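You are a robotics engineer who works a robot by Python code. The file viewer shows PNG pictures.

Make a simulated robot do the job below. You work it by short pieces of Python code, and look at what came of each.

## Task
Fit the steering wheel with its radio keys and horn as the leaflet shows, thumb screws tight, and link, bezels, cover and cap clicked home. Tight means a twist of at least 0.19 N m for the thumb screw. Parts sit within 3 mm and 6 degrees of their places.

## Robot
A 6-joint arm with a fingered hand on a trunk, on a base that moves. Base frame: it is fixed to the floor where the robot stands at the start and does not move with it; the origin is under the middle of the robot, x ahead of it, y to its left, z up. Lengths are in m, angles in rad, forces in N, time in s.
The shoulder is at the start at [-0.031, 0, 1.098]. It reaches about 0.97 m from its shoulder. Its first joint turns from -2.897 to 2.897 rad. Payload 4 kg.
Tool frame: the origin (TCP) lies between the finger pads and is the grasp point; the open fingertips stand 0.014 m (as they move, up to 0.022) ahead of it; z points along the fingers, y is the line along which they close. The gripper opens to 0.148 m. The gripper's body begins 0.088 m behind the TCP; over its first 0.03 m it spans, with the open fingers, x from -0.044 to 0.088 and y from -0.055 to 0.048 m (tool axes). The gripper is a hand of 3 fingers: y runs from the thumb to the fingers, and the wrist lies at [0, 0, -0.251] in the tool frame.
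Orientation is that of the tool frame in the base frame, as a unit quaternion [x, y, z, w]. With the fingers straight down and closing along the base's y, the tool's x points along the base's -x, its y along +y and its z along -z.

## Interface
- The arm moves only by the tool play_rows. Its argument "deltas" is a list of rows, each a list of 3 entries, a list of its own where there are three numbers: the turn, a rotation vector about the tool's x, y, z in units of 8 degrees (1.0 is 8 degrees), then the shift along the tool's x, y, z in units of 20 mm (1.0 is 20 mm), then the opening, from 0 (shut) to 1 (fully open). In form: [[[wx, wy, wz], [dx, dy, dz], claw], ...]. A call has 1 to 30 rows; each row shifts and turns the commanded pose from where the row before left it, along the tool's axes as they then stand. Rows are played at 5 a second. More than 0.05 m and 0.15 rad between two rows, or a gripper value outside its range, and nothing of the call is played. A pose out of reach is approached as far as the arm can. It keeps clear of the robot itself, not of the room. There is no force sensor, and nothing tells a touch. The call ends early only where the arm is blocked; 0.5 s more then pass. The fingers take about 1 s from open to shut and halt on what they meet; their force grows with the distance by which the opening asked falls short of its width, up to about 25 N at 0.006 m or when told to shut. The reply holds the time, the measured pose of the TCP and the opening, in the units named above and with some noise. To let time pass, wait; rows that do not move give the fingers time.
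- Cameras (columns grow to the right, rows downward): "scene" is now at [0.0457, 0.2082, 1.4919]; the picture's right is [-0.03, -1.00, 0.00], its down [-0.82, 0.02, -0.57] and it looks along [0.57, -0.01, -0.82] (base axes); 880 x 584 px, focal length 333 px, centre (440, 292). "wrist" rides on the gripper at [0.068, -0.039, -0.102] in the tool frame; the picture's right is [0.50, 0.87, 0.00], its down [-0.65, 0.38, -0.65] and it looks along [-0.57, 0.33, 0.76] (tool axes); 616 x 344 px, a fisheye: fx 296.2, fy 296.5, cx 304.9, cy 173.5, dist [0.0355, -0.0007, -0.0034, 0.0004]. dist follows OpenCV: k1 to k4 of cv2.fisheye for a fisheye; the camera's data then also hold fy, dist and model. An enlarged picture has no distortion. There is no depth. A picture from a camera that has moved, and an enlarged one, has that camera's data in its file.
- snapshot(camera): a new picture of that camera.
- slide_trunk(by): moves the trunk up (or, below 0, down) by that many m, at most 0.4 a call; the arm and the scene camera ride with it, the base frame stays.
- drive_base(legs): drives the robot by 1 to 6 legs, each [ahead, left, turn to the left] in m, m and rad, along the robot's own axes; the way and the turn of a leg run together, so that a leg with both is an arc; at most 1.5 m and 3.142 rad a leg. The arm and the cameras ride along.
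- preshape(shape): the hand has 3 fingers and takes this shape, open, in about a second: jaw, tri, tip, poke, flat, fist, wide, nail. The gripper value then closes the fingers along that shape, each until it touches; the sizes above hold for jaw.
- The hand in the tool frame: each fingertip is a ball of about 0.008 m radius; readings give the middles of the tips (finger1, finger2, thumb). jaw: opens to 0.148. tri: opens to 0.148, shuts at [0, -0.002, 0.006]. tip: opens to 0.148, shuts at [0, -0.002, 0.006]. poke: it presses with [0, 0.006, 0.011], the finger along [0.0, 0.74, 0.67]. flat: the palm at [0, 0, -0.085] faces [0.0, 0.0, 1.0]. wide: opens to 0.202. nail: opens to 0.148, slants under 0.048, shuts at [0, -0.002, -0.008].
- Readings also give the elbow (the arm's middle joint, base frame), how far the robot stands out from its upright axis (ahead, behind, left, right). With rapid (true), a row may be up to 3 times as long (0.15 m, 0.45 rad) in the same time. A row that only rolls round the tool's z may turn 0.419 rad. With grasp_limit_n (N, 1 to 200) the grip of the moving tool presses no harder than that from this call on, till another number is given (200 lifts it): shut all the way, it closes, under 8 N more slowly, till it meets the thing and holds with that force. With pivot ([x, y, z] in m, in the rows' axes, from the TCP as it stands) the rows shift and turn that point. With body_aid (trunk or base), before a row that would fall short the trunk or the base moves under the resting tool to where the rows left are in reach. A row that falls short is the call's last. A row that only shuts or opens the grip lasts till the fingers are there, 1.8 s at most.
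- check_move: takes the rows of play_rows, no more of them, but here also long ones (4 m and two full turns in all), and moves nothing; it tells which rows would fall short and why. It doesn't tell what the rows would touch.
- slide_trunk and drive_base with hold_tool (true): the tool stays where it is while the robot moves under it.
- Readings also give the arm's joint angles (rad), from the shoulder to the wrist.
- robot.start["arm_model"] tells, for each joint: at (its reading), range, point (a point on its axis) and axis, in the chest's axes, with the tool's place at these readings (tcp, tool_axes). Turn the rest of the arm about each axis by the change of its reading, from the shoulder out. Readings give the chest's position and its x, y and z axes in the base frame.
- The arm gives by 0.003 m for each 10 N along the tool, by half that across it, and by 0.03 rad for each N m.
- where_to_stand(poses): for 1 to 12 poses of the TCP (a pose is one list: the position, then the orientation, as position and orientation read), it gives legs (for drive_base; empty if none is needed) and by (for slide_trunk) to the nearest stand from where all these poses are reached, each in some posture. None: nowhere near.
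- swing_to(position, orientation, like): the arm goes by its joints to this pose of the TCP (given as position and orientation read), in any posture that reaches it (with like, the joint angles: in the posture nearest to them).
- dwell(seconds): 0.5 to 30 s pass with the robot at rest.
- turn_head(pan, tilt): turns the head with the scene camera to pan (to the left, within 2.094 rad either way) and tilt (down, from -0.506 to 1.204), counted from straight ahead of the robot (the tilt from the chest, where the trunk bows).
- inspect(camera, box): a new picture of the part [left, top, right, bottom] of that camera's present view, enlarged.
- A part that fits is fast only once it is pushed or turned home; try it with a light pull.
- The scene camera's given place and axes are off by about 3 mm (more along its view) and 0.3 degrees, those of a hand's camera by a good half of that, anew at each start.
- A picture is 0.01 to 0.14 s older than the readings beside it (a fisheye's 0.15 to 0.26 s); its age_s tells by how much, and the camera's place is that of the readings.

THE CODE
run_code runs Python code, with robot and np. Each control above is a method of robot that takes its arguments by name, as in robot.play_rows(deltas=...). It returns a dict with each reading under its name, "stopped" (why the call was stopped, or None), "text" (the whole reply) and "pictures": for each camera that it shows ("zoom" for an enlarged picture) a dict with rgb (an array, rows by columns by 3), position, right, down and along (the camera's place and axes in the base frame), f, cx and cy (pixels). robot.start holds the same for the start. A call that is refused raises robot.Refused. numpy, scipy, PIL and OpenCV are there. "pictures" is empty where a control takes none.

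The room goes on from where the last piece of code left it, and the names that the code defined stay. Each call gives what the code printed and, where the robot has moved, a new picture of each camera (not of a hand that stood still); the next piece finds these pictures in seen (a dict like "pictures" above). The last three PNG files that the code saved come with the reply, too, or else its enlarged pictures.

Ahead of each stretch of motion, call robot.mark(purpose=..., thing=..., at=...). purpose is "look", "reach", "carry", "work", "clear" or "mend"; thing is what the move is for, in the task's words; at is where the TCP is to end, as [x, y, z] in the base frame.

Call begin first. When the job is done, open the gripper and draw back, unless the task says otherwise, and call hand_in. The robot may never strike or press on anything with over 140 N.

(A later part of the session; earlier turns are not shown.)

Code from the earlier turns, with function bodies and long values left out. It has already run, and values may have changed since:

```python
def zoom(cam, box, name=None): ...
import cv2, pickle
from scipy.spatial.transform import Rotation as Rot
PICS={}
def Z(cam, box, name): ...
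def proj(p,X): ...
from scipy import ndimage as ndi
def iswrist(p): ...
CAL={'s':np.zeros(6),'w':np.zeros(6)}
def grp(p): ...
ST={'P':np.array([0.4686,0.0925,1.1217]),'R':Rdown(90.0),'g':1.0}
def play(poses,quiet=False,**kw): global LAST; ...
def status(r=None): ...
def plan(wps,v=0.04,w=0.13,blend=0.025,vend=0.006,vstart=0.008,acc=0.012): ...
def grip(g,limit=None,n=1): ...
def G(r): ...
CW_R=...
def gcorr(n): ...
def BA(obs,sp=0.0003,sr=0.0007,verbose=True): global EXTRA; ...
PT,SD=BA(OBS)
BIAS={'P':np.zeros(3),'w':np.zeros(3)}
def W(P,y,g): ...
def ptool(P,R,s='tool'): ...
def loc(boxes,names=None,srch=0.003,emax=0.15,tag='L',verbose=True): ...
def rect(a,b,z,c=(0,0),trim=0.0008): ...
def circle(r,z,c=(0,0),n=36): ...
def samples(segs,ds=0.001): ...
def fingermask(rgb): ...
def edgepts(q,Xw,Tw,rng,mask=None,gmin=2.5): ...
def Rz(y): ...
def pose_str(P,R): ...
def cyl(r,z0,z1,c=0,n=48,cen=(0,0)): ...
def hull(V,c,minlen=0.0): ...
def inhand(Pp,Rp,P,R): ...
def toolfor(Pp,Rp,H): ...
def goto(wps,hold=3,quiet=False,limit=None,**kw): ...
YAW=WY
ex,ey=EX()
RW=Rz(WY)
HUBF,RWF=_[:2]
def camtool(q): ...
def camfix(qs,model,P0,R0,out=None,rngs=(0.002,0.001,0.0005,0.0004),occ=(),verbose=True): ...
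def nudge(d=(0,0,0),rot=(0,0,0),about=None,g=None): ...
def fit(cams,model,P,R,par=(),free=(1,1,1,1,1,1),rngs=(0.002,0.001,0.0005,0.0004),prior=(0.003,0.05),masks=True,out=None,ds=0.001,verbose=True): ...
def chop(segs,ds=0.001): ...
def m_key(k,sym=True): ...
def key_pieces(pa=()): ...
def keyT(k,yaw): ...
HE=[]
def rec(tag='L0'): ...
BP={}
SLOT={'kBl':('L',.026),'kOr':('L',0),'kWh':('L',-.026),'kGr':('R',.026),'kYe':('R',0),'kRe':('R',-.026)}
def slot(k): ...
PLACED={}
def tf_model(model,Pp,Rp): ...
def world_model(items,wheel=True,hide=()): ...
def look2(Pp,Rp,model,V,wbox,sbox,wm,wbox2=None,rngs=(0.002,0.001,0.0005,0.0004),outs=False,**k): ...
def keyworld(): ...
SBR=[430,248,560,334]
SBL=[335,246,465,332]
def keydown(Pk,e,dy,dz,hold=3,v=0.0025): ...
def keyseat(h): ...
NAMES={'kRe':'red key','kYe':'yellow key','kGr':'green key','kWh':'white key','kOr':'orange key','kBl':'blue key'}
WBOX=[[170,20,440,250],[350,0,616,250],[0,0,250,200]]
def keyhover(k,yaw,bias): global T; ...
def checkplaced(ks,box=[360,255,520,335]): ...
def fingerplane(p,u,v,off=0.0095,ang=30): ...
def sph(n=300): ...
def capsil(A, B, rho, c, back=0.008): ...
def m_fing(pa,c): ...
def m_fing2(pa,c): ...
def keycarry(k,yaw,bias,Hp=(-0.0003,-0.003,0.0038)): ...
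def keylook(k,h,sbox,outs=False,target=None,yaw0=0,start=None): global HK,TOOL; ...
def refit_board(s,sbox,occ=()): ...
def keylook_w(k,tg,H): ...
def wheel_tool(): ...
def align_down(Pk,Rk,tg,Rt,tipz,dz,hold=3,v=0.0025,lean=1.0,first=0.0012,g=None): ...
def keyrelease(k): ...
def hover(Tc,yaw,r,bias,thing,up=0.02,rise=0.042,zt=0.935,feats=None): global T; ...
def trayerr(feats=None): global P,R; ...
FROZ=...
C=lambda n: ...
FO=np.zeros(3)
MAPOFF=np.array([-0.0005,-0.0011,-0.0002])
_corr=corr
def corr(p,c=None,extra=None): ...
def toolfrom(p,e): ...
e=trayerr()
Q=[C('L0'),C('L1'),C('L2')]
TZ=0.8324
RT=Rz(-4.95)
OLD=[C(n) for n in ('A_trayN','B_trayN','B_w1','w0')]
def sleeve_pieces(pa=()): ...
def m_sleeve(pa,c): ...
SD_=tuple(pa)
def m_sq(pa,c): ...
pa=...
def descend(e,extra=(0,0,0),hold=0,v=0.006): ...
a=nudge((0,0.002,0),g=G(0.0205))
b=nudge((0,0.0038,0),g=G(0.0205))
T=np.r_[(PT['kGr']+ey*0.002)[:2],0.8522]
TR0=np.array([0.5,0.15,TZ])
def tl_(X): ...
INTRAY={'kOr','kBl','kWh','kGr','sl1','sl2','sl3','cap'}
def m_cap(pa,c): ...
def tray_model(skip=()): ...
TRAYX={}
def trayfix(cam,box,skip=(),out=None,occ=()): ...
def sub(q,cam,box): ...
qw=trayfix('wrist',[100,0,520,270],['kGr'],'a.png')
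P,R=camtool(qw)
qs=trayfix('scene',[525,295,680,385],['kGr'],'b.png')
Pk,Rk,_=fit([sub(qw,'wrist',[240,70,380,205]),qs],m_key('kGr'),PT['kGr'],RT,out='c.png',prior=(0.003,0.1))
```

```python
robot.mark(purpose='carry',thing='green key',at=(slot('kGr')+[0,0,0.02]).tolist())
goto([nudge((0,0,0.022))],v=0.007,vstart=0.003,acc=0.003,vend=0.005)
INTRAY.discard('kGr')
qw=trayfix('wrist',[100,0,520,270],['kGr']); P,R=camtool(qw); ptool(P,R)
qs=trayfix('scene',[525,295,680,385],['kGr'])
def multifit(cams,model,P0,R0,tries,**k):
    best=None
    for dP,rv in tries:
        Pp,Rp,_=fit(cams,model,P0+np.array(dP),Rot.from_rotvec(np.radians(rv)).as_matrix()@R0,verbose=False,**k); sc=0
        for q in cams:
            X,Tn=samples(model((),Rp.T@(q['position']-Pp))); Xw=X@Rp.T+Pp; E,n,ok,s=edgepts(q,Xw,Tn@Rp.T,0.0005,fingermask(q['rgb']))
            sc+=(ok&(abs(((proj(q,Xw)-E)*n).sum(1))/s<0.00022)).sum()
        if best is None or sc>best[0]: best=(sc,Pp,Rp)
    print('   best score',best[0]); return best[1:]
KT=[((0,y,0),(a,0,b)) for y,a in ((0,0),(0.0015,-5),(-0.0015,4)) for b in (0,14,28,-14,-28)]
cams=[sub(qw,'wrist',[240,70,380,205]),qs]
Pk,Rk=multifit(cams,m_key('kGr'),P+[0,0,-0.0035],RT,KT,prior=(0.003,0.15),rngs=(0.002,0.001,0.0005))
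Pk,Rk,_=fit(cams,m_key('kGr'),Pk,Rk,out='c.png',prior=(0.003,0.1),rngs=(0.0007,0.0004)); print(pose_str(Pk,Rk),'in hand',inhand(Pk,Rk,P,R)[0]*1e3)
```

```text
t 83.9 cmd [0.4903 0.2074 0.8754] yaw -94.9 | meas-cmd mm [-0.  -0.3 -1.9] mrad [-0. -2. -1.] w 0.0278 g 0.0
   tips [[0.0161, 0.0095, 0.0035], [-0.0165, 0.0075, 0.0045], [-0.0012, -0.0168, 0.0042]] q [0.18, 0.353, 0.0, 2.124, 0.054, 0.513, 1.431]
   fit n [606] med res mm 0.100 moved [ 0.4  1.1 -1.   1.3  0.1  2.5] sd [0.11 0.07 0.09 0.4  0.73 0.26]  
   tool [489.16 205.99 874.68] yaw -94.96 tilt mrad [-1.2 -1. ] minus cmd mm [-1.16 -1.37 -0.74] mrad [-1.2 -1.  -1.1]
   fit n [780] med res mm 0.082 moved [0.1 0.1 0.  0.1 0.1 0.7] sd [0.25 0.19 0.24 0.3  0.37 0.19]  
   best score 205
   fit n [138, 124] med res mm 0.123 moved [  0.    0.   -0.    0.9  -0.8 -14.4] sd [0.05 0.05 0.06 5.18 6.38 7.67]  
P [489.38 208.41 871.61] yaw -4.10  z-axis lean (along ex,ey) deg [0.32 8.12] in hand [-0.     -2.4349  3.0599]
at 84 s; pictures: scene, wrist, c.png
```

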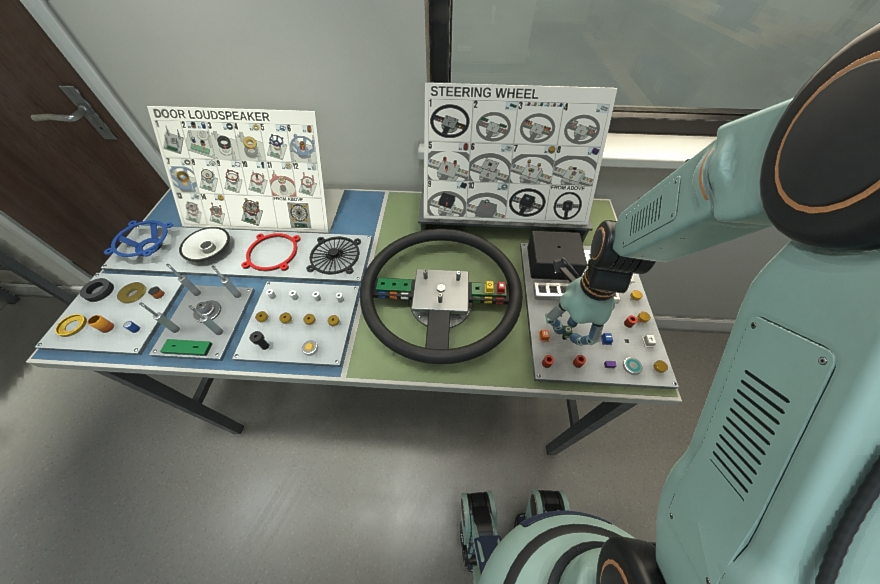

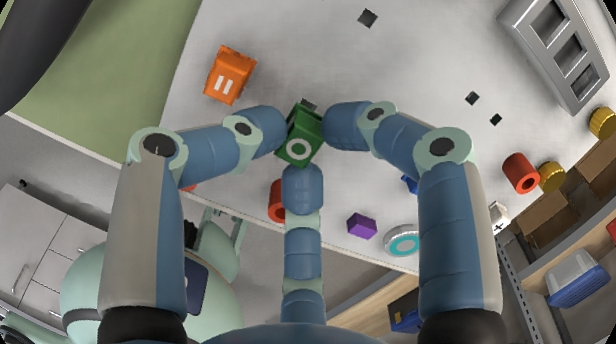

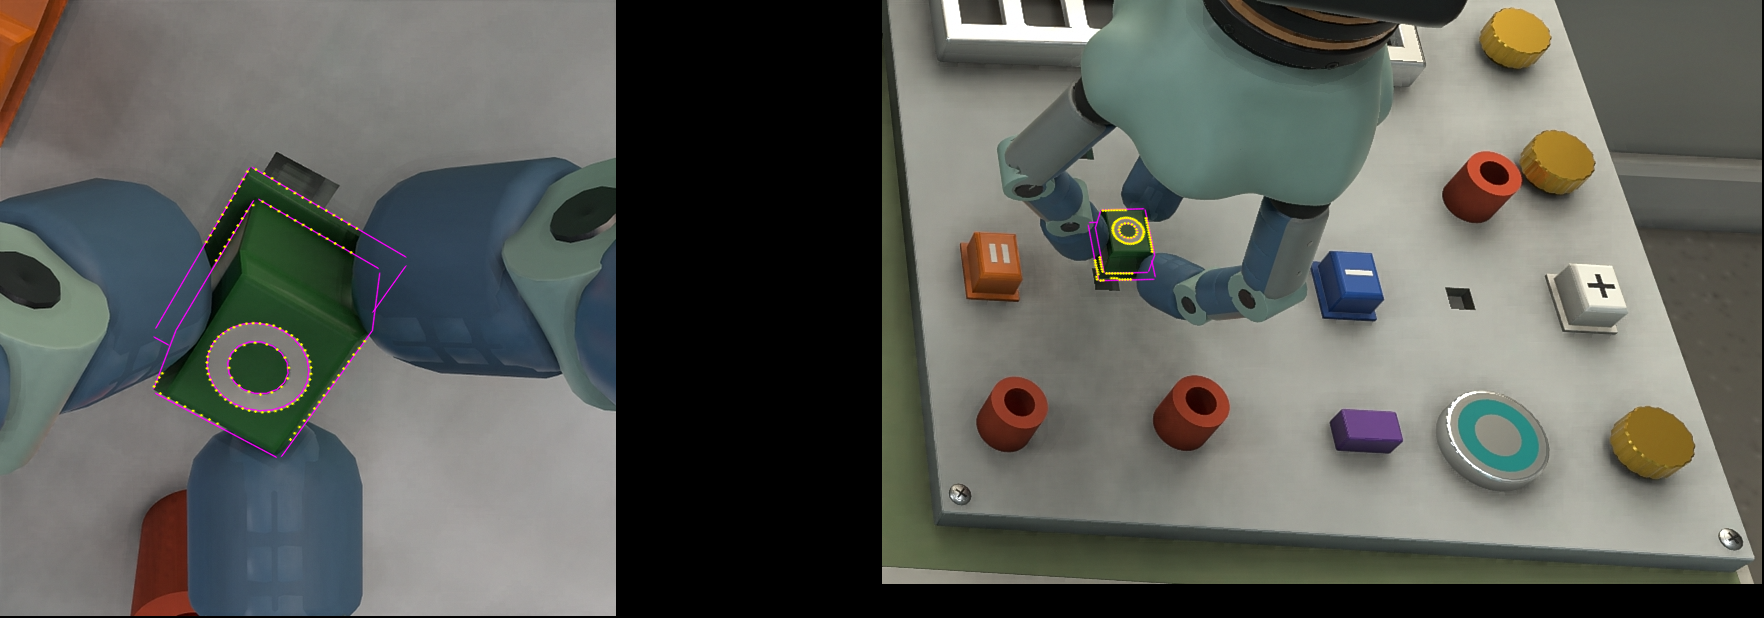

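```python
def carry(Pp,Rp,H,bias,thing,zt=0.948,lift=0.0,final=0.013,hold=3):
    Pt,Rt=toolfor(Pp,Rp,H); BIAS['P']=np.array(bias); BIAS['w']=np.zeros(3)
    robot.mark(purpose='carry',thing=thing,at=(Pt-[0,0,final]).tolist())
    d=Pt-ST['P']; d[2]=0; d/=np.linalg.norm(d)
    wp=([nudge((0,0,lift))] if lift else [])+[(np.r_[(ST['P']+0.012*d)[:2],zt],ST['R'],ST['g']),W(np.r_[(Pt-0.003*d)[:2],zt],Rt,ST['g']),W(Pt,Rt,ST['g'])]
    ps=plan(wp,vstart=0.003 if lift else 0.006,blend=0.025,vend=0.003,acc=0.007 if lift else 0.009)
    return play(ps+[ps[-1]]*hold)
HK=inhand(Pk,Rk,P,R)
carry(slot('kGr')+[0,0,0.0161+0.013],Rz(YAW),HK,[-0.0003,0.0005,-0.0006],'green key')
def keylook(k,h,sbox,outs=False,tries=None):
    tg=slot(k); Rb=BP[SLOT[k][0]][1]; V=np.vstack(key_pieces()); occ=[V@Rb.T+tg+[0,0,0.0161+h]]; wm=keyworld()
    qw,=camfix([corr(zoom('wrist',[120,0,490,260]))],wm,HUBF,RWF,occ=occ,out='a.png' if outs else None,rngs=(0.003,0.002,0.001,0.0005,0.0004)); P,R=camtool(qw); ptool(P,R)
    qs,=camfix([corr(zoom('scene',sbox))],wm,HUBF,RWF,occ=occ,out='b.png' if outs else None)
    global HK,TOOL
    cams=[sub(qw,'wrist',[240,70,380,205]),qs]
    Pk,Rk=multifit(cams,m_key(k),P+R@HK[0],R@HK[1],tries or [((0,y,0),(a,0,b)) for y,a in ((0,0),(0.001,-4),(-0.001,4)) for b in (0,)],prior=(0.003,0.15),rngs=(0.002,0.001,0.0005))
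    Pk,Rk,_=fit(cams,m_key(k),Pk,Rk,out='c.png',prior=(0.003,0.1),rngs=(0.0007,0.0004)); print('   part',pose_str(Pk,Rk))
    e=RW.T@(Pk+Rk@[0,0,-0.022]-tg); dy=np.degrees(np.arctan2(Rk[1,0],Rk[0,0])-np.arctan2(Rb[1,0],Rb[0,0]))
    HK=inhand(Pk,Rk,P,R); TOOL=(P,R)
    print('   stem off mm',(e[:2]*1e3).round(2),'base height',round((Pk[2]-0.0161-tg[2])*1e3,2),'dyaw %.2f'%dy,'in hand',(HK[0]*1e3).round(2))
    return Pk,Rk,e,dy,Pk[2]-0.0161-tg[2]
Pk,Rk,e,dy,h=keylook('kGr',0.013,SBR)
```

```text
t 87.0 cmd [0.592  0.3891 0.9156] yaw -95.8 | meas-cmd mm [ 0.3 -0.3 -2.7] mrad [-3. -0.  1.] w 0.0278 g 0.0
   tips [[0.016, 0.0088, 0.0041], [-0.0165, 0.0075, 0.0045], [-0.0012, -0.0168, 0.0042]] q [-0.15, 0.454, 0.0, 1.765, 0.162, 0.733, 1.698]
   fit n [380] med res mm 0.185 moved [-0.4 -0.8  0.6  1.7 -1.2  0. ] sd [0.11 0.12 0.1  0.69 0.73 0.58]  
   tool [591.72 387.96 914.16] yaw -95.68 tilt mrad [136.1 -22.7] minus cmd mm [-0.3  -1.15 -1.43] mrad [-3.7 -2.2  1.3]
   fit n [492] med res mm 0.102 moved [ 0.1  0.2  0.   0.2 -0.2  0.1] sd [0.28 0.28 0.27 0.41 0.4  0.38]  
   best score 222
   fit n [133, 148] med res mm 0.103 moved [-0.   0.  -0.   0.3  0.2 -2.1] sd [0.05 0.04 0.05 4.5  6.6  6.4 ]  
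   part P [592.03 390.58 911.28] yaw -5.30  z-axis lean (along ex,ey) deg [-0.4  -0.68]
   stem off mm [ 0.31 -1.6 ] base height 11.98 dyaw -0.55 in hand [ 0.02 -2.21  3.22]
at 87 s; pictures: scene, wrist, c.png
```

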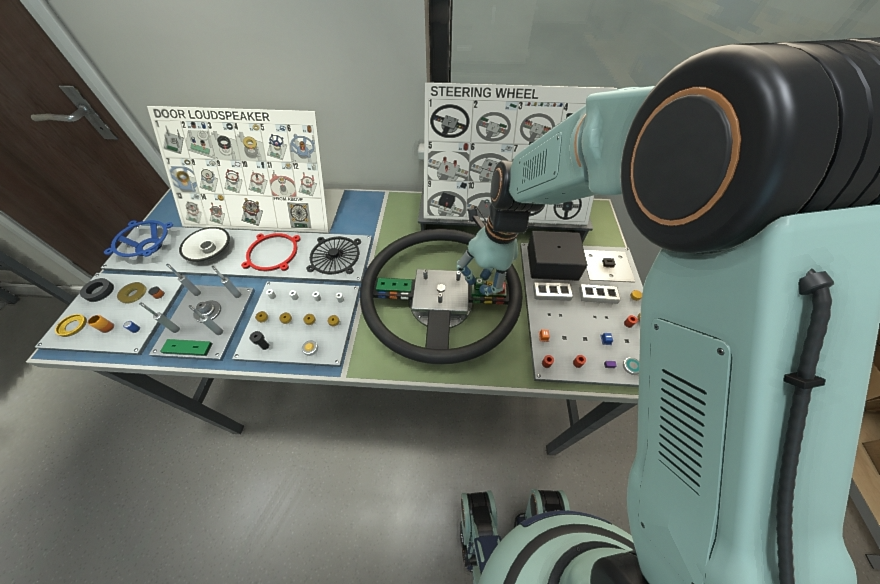

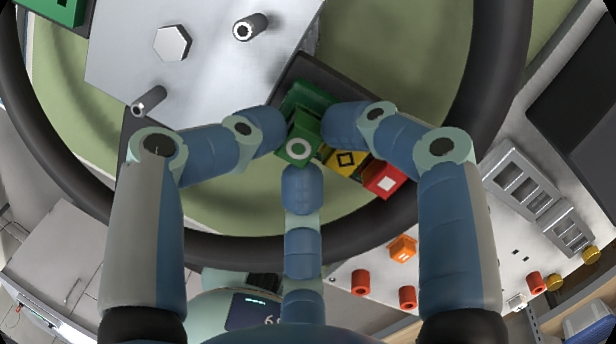

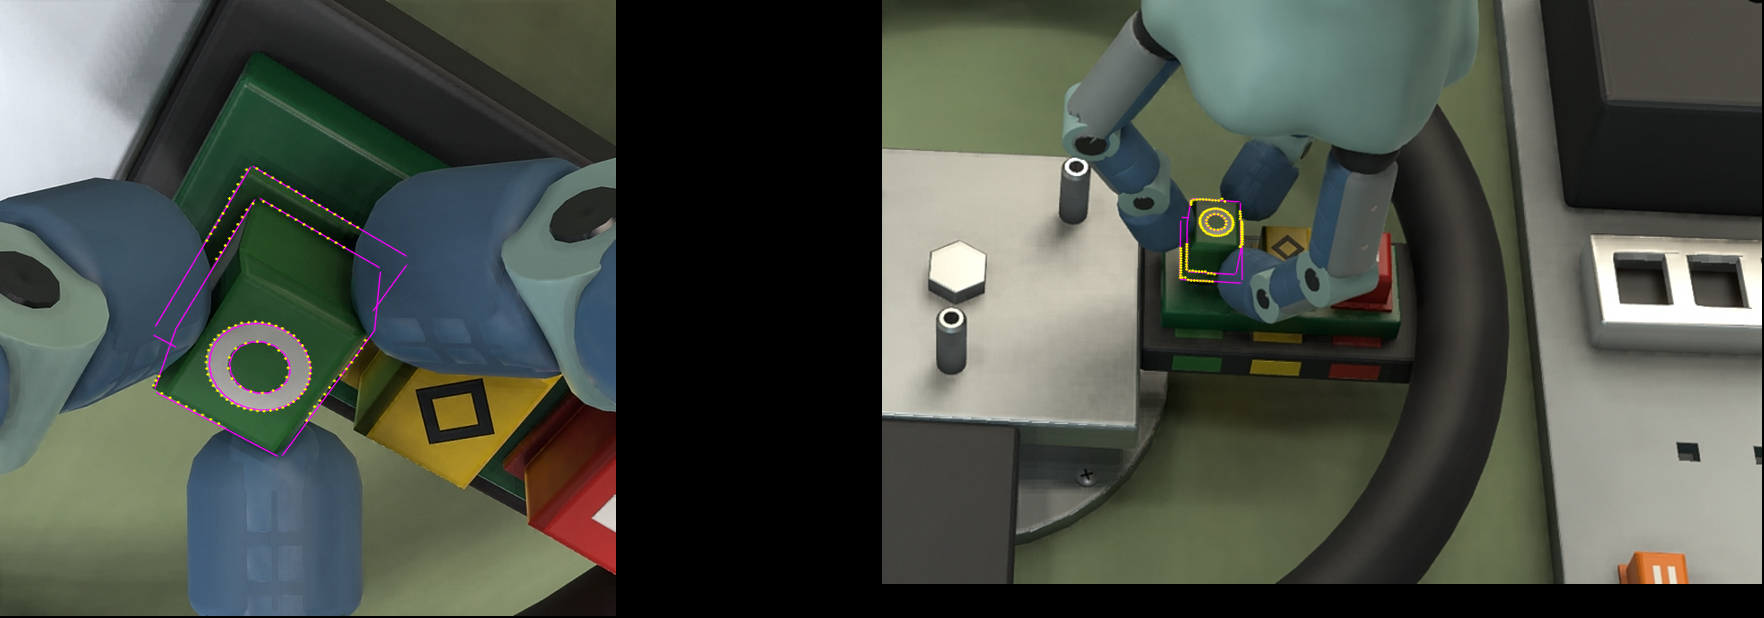

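```python
align_down(Pk,Rk,slot('kGr')+ey*0.0003,Rz(YAW),-0.022,0.0065,lean=0.0)
Pk,Rk,e,dy,h=keylook('kGr',0.0055,SBR)
```

```text
t 88.5 cmd [0.5919 0.391  0.9091] yaw -95.4 | meas-cmd mm [ 0.3 -0.  -1.2] mrad [-5. -1.  2.] w 0.0278 g 0.0
   tips [[0.016, 0.0088, 0.0041], [-0.0165, 0.0075, 0.0045], [-0.0012, -0.0168, 0.0042]] q [-0.154, 0.464, 0.0, 1.766, 0.164, 0.721, 1.691]
   fit n [386] med res mm 0.137 moved [ 0.2  0.2  0.9  1.3 -2.3 -1.4] sd [0.09 0.11 0.1  0.61 0.64 0.52]  
   tool [591.19 390.17 907.73] yaw -95.19 tilt mrad [136.2 -18. ] minus cmd mm [-0.69 -0.87 -1.36] mrad [-3.8  1.3  3.4]
   fit n [452] med res mm 0.113 moved [ 0.2  0.1 -0.   0.4 -0.2 -0.2] sd [0.28 0.28 0.28 0.42 0.4  0.4 ]  
   best score 237
   fit n [135, 142] med res mm 0.101 moved [ 0.   0.   0.  -0.1  0.6 -0.8] sd [0.05 0.04 0.05 4.58 6.67 6.54]  
   part P [591.61 392.96 905.1 ] yaw -4.20  z-axis lean (along ex,ey) deg [-0.15 -0.51]
   stem off mm [-0.4   0.68] base height 5.79 dyaw 0.55 in hand [ 0.15 -2.43  3.  ]
at 89 s; pictures: scene, wrist, c.png
```

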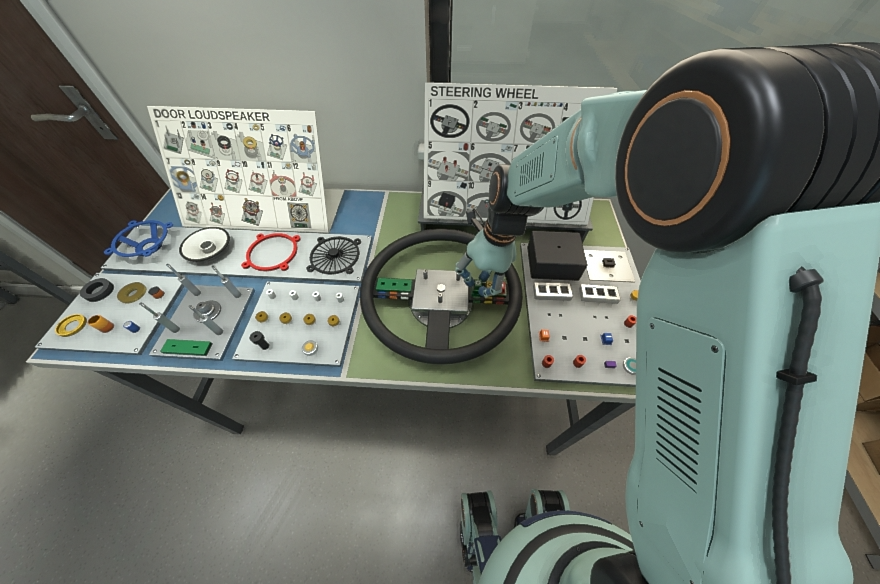

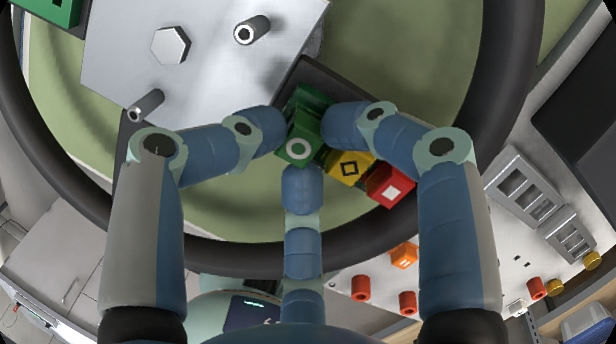

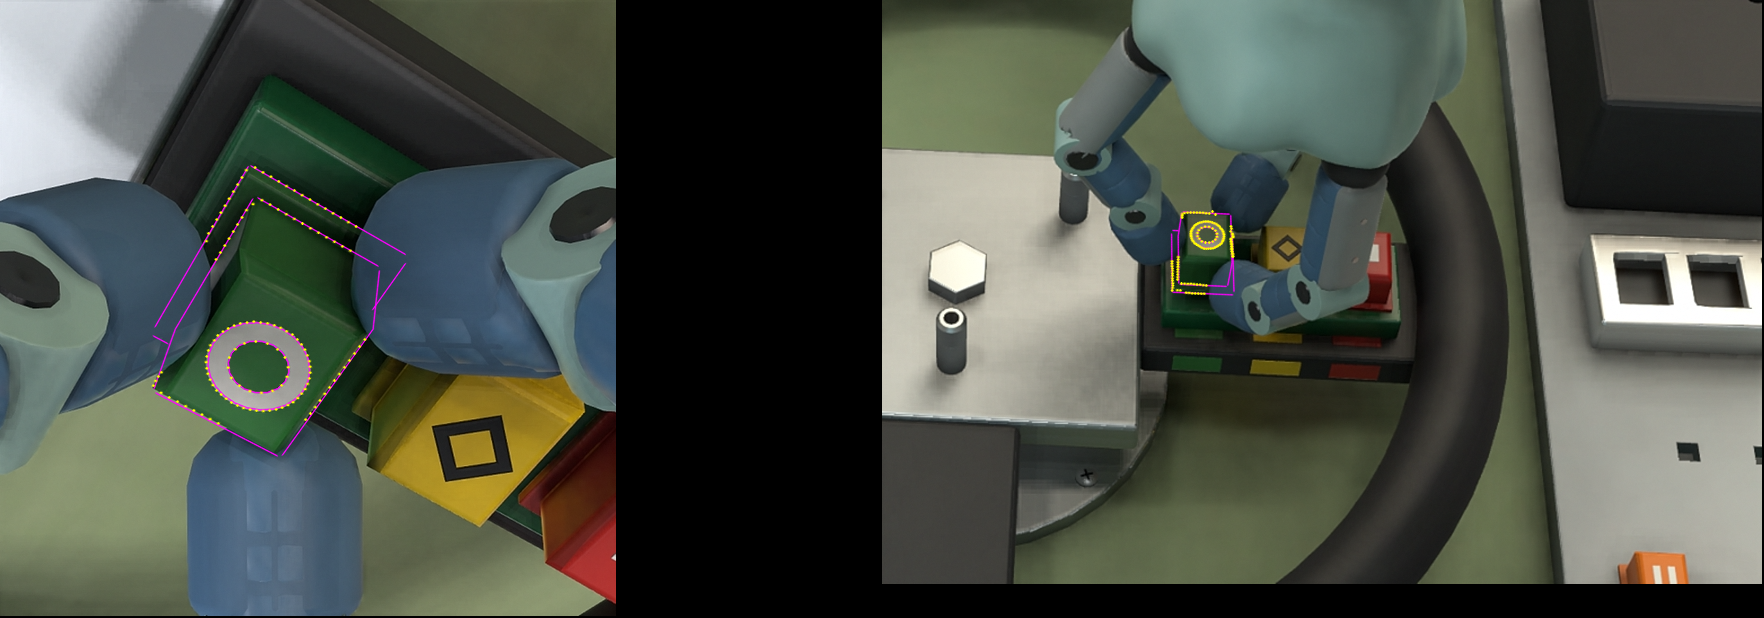

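```python
goto([nudge((0.0003,-0.0005,-0.001)),nudge((0.0003,-0.0005,-h))],v=0.002,vstart=0.0015,vend=0.002,blend=0.0005)
Pk,Rk,e,dy,h=keylook('kGr',0.0,SBR)
```

```text
t 90.0 cmd [0.5921 0.3905 0.9033] yaw -95.4 | meas-cmd mm [-0.2 -0.5 -1.4] mrad [-5. -1.  2.] w 0.0278 g 0.0
   tips [[0.016, 0.0088, 0.0041], [-0.0165, 0.0075, 0.0045], [-0.0012, -0.0168, 0.0042]] q [-0.152, 0.475, 0.0, 1.77, 0.168, 0.709, 1.686]
   fit n [399] med res mm 0.180 moved [ 0.4 -0.  -0.5  1.5 -1.9 -0.7] sd [0.09 0.12 0.12 0.66 0.76 0.63]  
   tool [591.35 389.44 902.3 ] yaw -95.17 tilt mrad [134.4 -20.8] minus cmd mm [-0.79 -1.06 -1.  ] mrad [-5.6 -1.5  3.5]
   fit n [441] med res mm 0.114 moved [ 0.2  0.1 -0.   0.4 -0.3 -0.3] sd [0.28 0.28 0.28 0.42 0.4  0.4 ]  
   best score 209
   fit n [136, 143] med res mm 0.109 moved [-0.  -0.  -0.   0.4 -0.7  0.3] sd [0.05 0.04 0.05 4.81 7.28 6.86]  
   part P [591.54 392.06 899.38] yaw -3.92  z-axis lean (along ex,ey) deg [-0.68 -0.86]
   stem off mm [-0.19 -0.09] base height 0.08 dyaw 0.83 in hand [-0.07 -2.2   3.24]
at 90 s; pictures: scene, wrist, c.png
```

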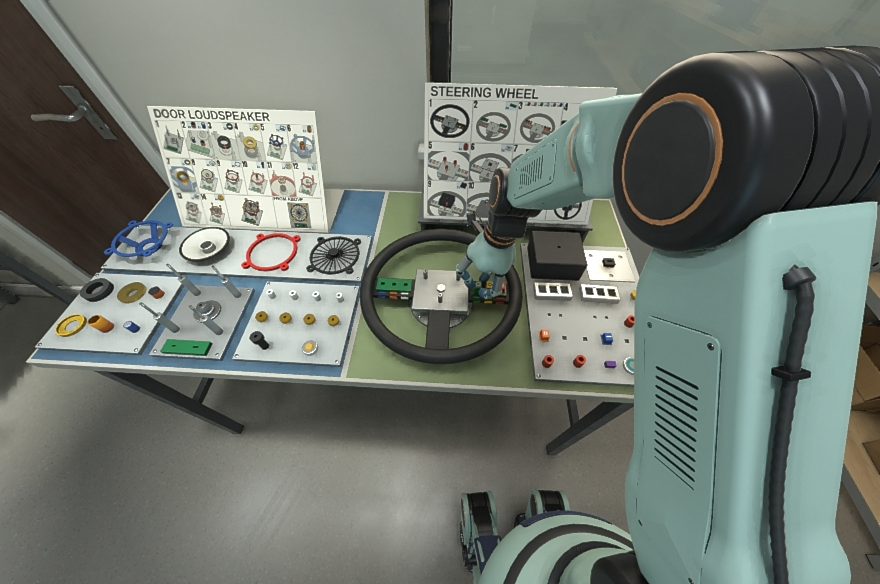

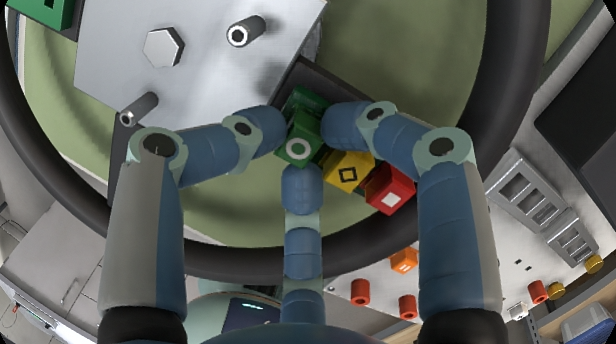

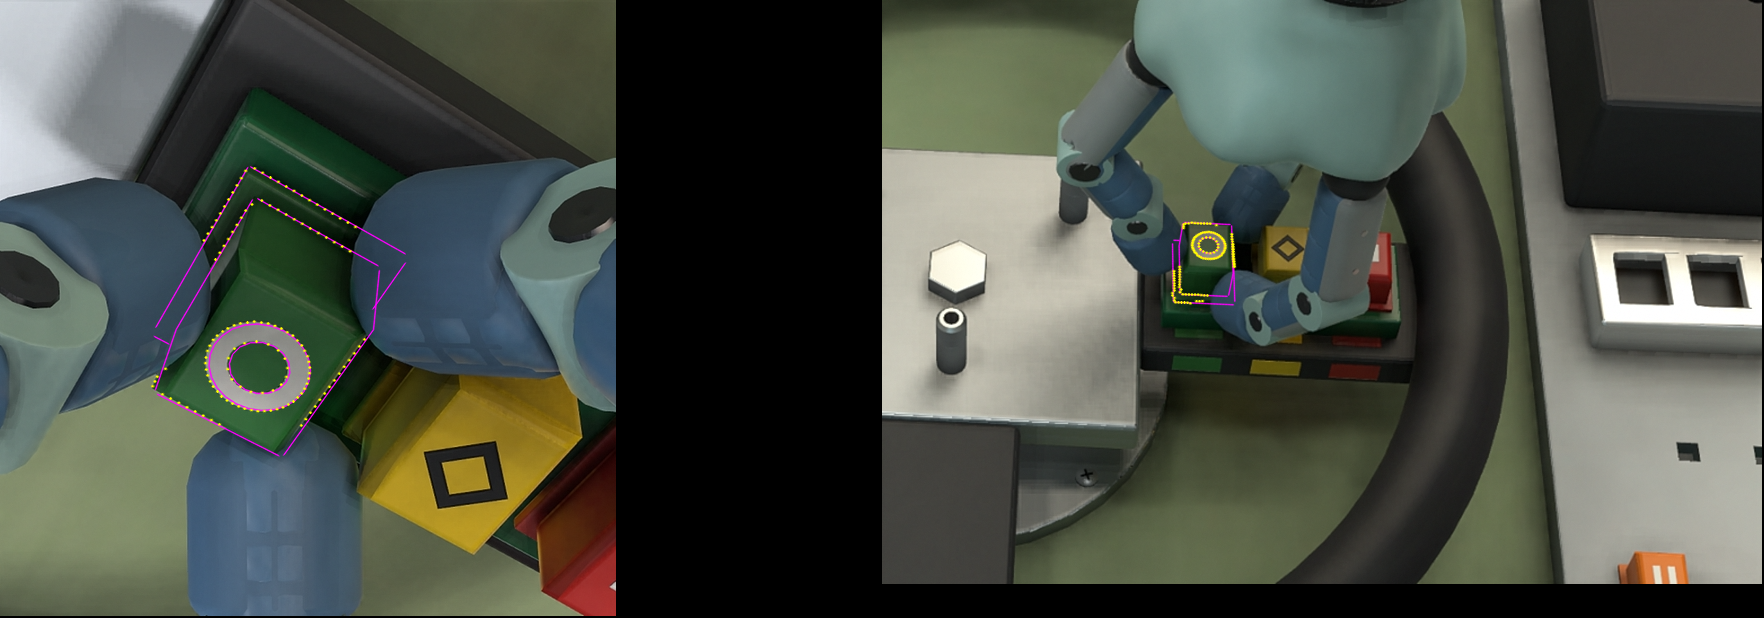

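```python
robot.mark(purpose='clear',thing='green key',at=(ST['P']+[0,0,0.04]).tolist())
play([(ST['P'],ST['R'],G(0.024))],quiet=True)
PLACED['kGr']=(slot('kGr')+[0,0,0.0161],BP['R'][1],m_key('kGr'))
def trayerr(skip=None):
    global P,R,QW
    QW=trayfix('wrist',[100,0,520,270],skip or ()); P,R=camtool(QW); ptool(P,R); e=RW.T@(P-T); print('err',(e*1e3).round(2)); return e
LY=YAW-30
e=hover(np.r_[(PT['kBl']-ey*0.0043)[:2],0.8522],LY,0.024,[-0.0006,-0.0015,-0.0013],'blue key')
checkplaced(['kRe','kYe','kGr'])
```

```text
t 94.9 cmd [0.4819 0.112  0.8735] yaw -34.9 | meas-cmd mm [ 0.7 -0.9 -0.8] mrad [2. 1. 3.] w 0.0327 g 0.216
   tips [[0.0201, 0.0114, 0.0051], [-0.0197, 0.012, 0.0059], [0.0, -0.0239, 0.0064]] q [0.405, 0.401, 0.0, 2.054, 0.117, 0.548, 0.108]
   fit n [425] med res mm 0.124 moved [ 1.8  0.4  0.  -0.2  1.6  2.5] sd [0.15 0.1  0.08 0.73 1.02 0.31]  
   tool [480.64 110.19 871.59] yaw -35.03 tilt mrad [1.  1.1] minus cmd mm [-1.29 -1.85 -1.91] mrad [ 1.   1.1 -2.2]
err [-0.65 -0.41 19.39]
kRe offset y,z mm [-0.11  0.13] P [587.52 340.58 899.3 ] yaw -6.51  z-axis lean (along ex,ey) deg [ 0.19 -0.15]
kYe offset y,z mm [-0.09  0.07] P [589.87 366.44 899.31] yaw -4.54  z-axis lean (along ex,ey) deg [ 0.2  -0.14]
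kGr offset y,z mm [-0.22 -0.47] P [592.03 392.22 898.83] yaw -4.33  z-axis lean (along ex,ey) deg [ 0.2  -0.14]
at 95 s; pictures: scene, wrist, a.png
```

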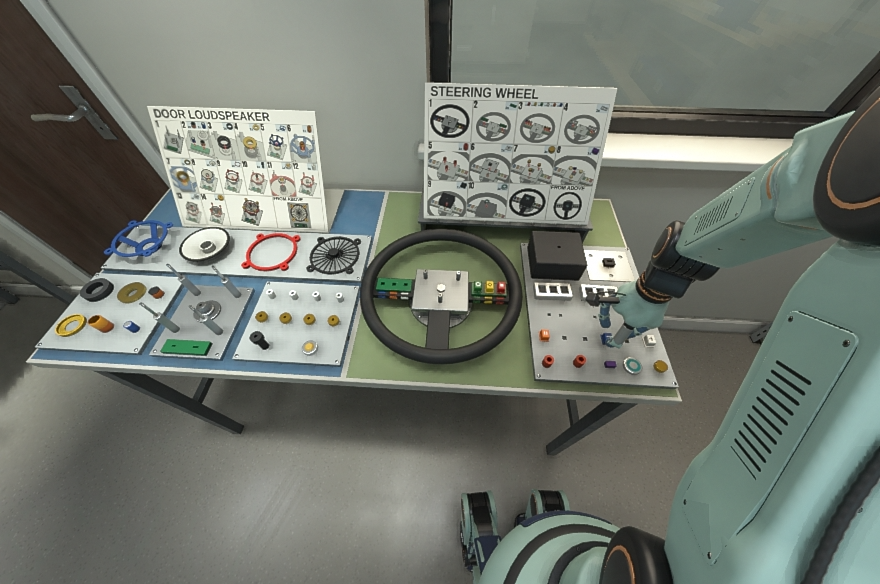

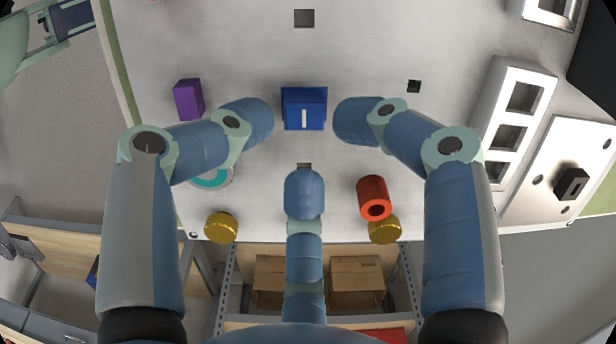

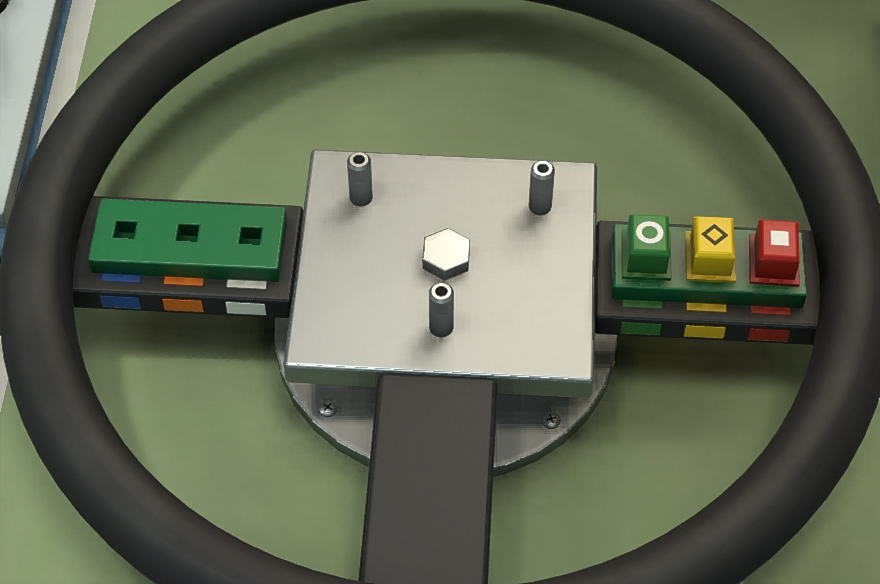

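```python
for im,pts in ((seen['wrist']['rgb'],[(292,115),(304,95),(250,120),(360,125),(304,195),(460,250)]),):
    hs=cv2.cvtColor(cv2.GaussianBlur(im,(0,0),1.2),cv2.COLOR_RGB2HSV); print([hs[v,u].tolist() for u,v in pts])
hs=cv2.cvtColor(cv2.GaussianBlur(PICS['B_trayN']['rgb'],(0,0),1.2),cv2.COLOR_RGB2HSV); print(hs[232,470],hs[272,465],hs[250,442])
def _fm(rgb):
    h=cv2.cvtColor(cv2.GaussianBlur(rgb,(0,0),1.2),cv2.COLOR_RGB2HSV).astype(int)
    m=(h[...,0]>97)&(h[...,0]<109)&(h[...,1]>50)&(h[...,1]<165)
    return ndi.binary_dilation(ndi.binary_opening(m,iterations=2),iterations=4)
fingermask=_fm
def keypick(k,e,extra=(0,0,0)):
    global HK
    descend(e,extra); grip(0.0,limit=6); INTRAY.discard(k)
    qw=trayfix('wrist',[100,0,520,270],[k]); P,R=camtool(qw); ptool(P,R)
    Pk,Rk,_=fit([sub(qw,'wrist',[240,70,380,205])],m_key(k),PT[k],RT,free=(1,1,0,1,1,1),out='a.png',prior=(0.003,0.1),rngs=(0.003,0.002,0.001,0.0005)); HK=inhand(Pk,Rk,P,R)
    print('   gripped',pose_str(Pk,Rk),'in hand',(HK[0]*1e3).round(2),'cy',round((Pk-P)@ey*1e3,2))
keypick('kBl',e,(-0.0001,0,0))
```

```text
[[109, 181, 127], [111, 165, 74], [103, 86, 121], [105, 113, 88], [105, 93, 124], [104, 111, 99]]
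[110 143 153] [110 141  74] [110 131  68]
t 97.5 cmd [0.4825 0.1124 0.8541] yaw -34.9 | meas-cmd mm [ 0.2 -1.4 -0.9] mrad [2. 1. 3.] w 0.0206 g 0.0
   tips [[0.0182, 0.0094, 0.0052], [-0.01, 0.0058, 0.0053], [-0.0003, -0.0208, 0.0065]] q [0.401, 0.445, 0.0, 2.056, 0.126, 0.503, 0.101]
   fit n [324] med res mm 0.075 moved [ 0.5  1.5 -0.3  1.4  1.7  2.5] sd [0.14 0.1  0.08 0.77 1.03 0.34]  
   tool [480.72 110.72 852.17] yaw -34.98 tilt mrad [-0.2 -0.4] minus cmd mm [-1.8  -1.7  -1.94] mrad [-0.2 -0.4 -1.4]
   fit n [125] med res mm 0.058 moved [ -0.4  -0.1   0.   -4.8   2.2 -25.2] sd [ 0.06  0.13 12.55  6.96  5.86]  
   gripped P [481.26 114.73 848.57] yaw -6.39  z-axis lean (along ex,ey) deg [0.11 0.28] in hand [ 3.6  -1.86  3.59] cy 4.05
at 97 s; pictures: scene, wrist, a.png
```

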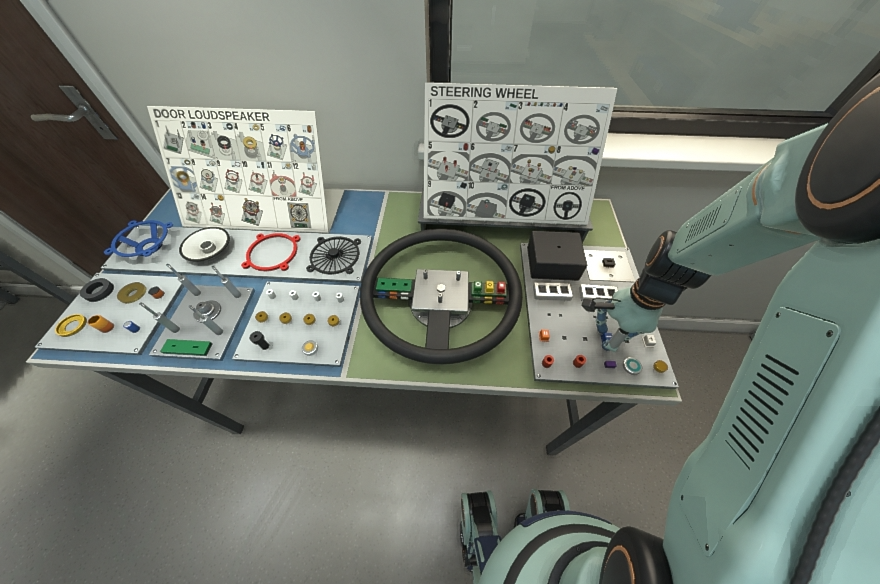

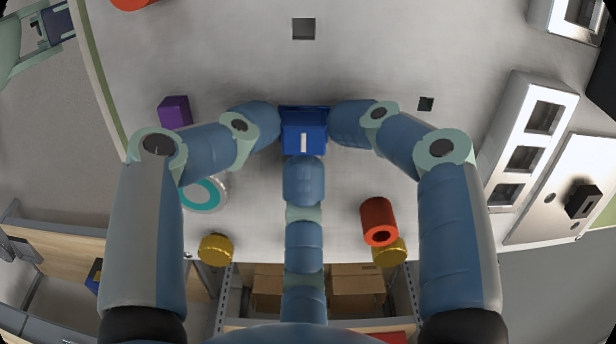

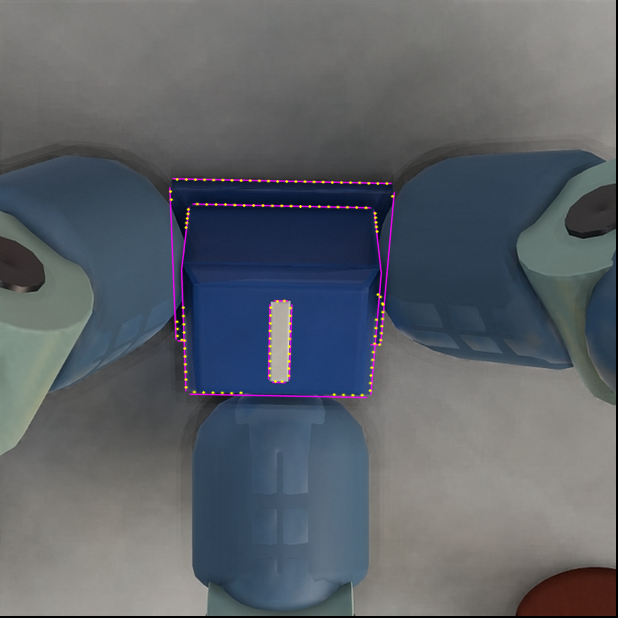

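```python
robot.mark(purpose='carry',thing='blue key',at=(slot('kBl')+[0,0,0.02]).tolist())
goto([nudge((0,0,0.02))],v=0.007,vstart=0.002,acc=0.003,vend=0.005)
def heldcheck(k):
    global HK,P,R,Pk,Rk
    qw=trayfix('wrist',[100,0,520,270],[k]); P,R=camtool(qw); ptool(P,R)
    qs=trayfix('scene',[525,295,680,385],[k]); cams=[sub(qw,'wrist',[240,70,380,205]),qs]
    Pk,Rk=multifit(cams,m_key(k),P+R@HK[0],R@HK[1],[((0,y,0),(a,0,0)) for y,a in ((0,0),(0.001,-4),(-0.001,4))],prior=(0.003,0.15),rngs=(0.002,0.001,0.0005))
    Pk,Rk,_=fit(cams,m_key(k),Pk,Rk,out='c.png',prior=(0.003,0.1),rngs=(0.0007,0.0004)); HK=inhand(Pk,Rk,P,R); print(pose_str(Pk,Rk),'in hand',HK[0]*1e3)
heldcheck('kBl')
```

```text
t 99.6 cmd [0.4825 0.1124 0.8741] yaw -34.9 | meas-cmd mm [ 0.4 -1.2 -2.3] mrad [2. 1. 3.] w 0.018 g 0.0
   tips [[0.0158, 0.009, 0.0051], [-0.0053, 0.0023, 0.0057], [-0.0003, -0.0193, 0.0047]] q [0.403, 0.4, 0.0, 2.054, 0.117, 0.55, 0.11]
   fit n [367] med res mm 0.101 moved [ 1.5  0.5 -0.2 -0.2  1.6  2.9] sd [0.15 0.09 0.07 0.66 0.98 0.3 ]  
   tool [480.65 110.51 872.44] yaw -35.05 tilt mrad [1.  0.3] minus cmd mm [-1.86 -1.9  -1.66] mrad [ 1.   0.3 -2.6]
   fit n [790] med res mm 0.077 moved [0.4 0.1 0.  0.1 0.4 0.3] sd [0.25 0.19 0.24 0.3  0.36 0.18]  
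   best score 143
   fit n [95, 88] med res mm 0.054 moved [ 0.   0.1 -0.  -4.2  0.5 -0.5] sd [ 0.05  0.15  0.13 10.83  6.02  6.24]  
P [481.49 119.1  869.91] yaw -6.18  z-axis lean (along ex,ey) deg [ 0.31 10.05] in hand [ 7.5099 -4.2407  2.5437]
at 100 s; pictures: scene, wrist, c.png
```

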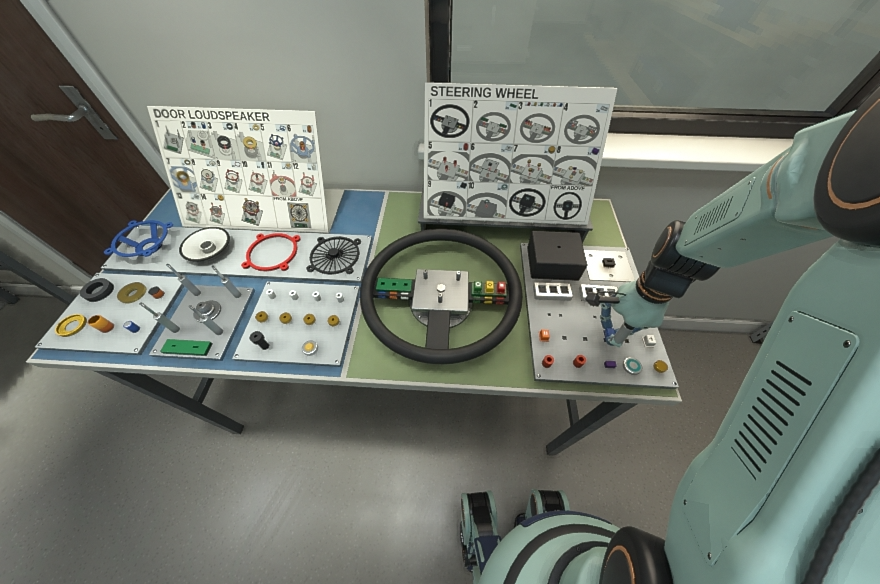

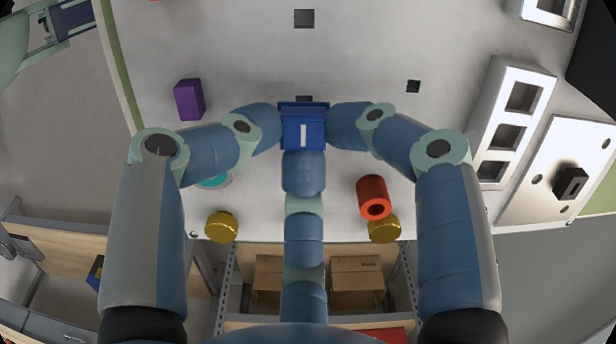

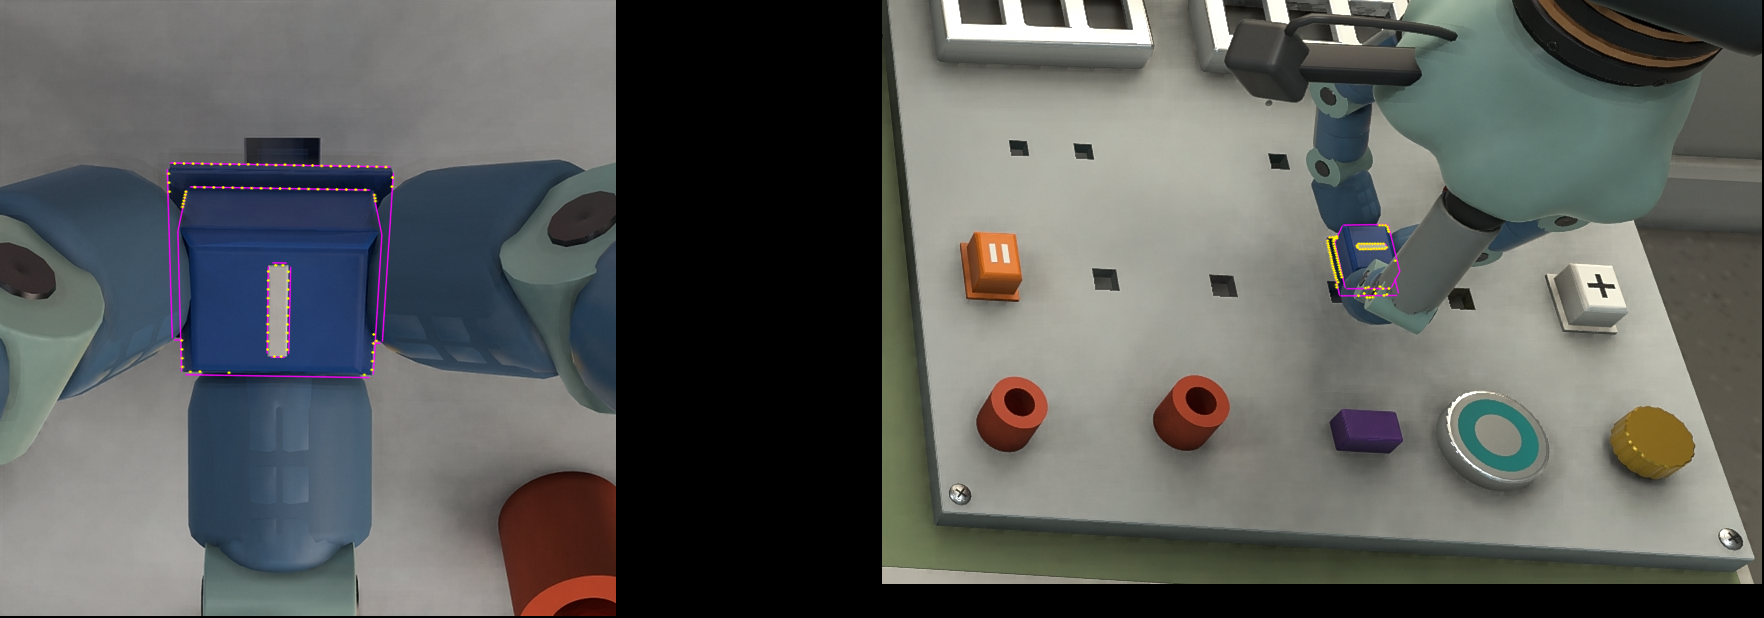

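```python
carry(slot('kBl')+[0,0,0.0161+0.0135],Rot.from_rotvec(-np.radians(1.5)*ex).as_matrix()@Rz(YAW),HK,[-0.0008,0.0003,-0.001],'blue key',zt=0.955)
Pk,Rk,e,dy,h=keylook('kBl',0.0135,SBL,True)
```

```text
t 104.4 cmd [0.6102 0.5965 0.9155] yaw -33.5 | meas-cmd mm [ 0.1 -0.5 -1.2] mrad [ 1. -2. -4.] w 0.0175 g 0.0
   tips [[0.0162, 0.0091, 0.0061], [-0.0049, 0.0039, 0.0045], [-0.0006, -0.0179, 0.0051]] q [-0.497, 0.656, 0.0, 1.407, 0.068, 0.857, 1.038]
   fit n [331] med res mm 0.160 moved [ 0.9 -1.2 -0.4 -0.4 -2.1 -0.8] sd [0.1  0.09 0.1  0.58 0.61 0.46]  
   tool [608.74 595.45 914.24] yaw -33.61 tilt mrad [154.  -15.8] minus cmd mm [-1.42 -1.09 -1.31] mrad [ 3.4 -1.7 -2.3]
   fit n [346] med res mm 0.062 moved [ 0.2  0.3 -0.   0.3 -0.2  0. ] sd [0.26 0.29 0.27 0.39 0.39 0.37]  
   best score 128
   fit n [88, 51] med res mm 0.043 moved [-0.  -0.  -0.   0.1 -0.4  0.3] sd [0.06 0.09 0.1  8.17 9.63 5.56]  
   part P [610.01 603.73 912.11] yaw -3.71  z-axis lean (along ex,ey) deg [ 0.86 -0.5 ]
   stem off mm [-0.18 -1.79] base height 12.28 dyaw 1.13 in hand [ 7.2  -3.37  3.39]
at 104 s; pictures: scene, wrist, a.png, b.png, c.png
```

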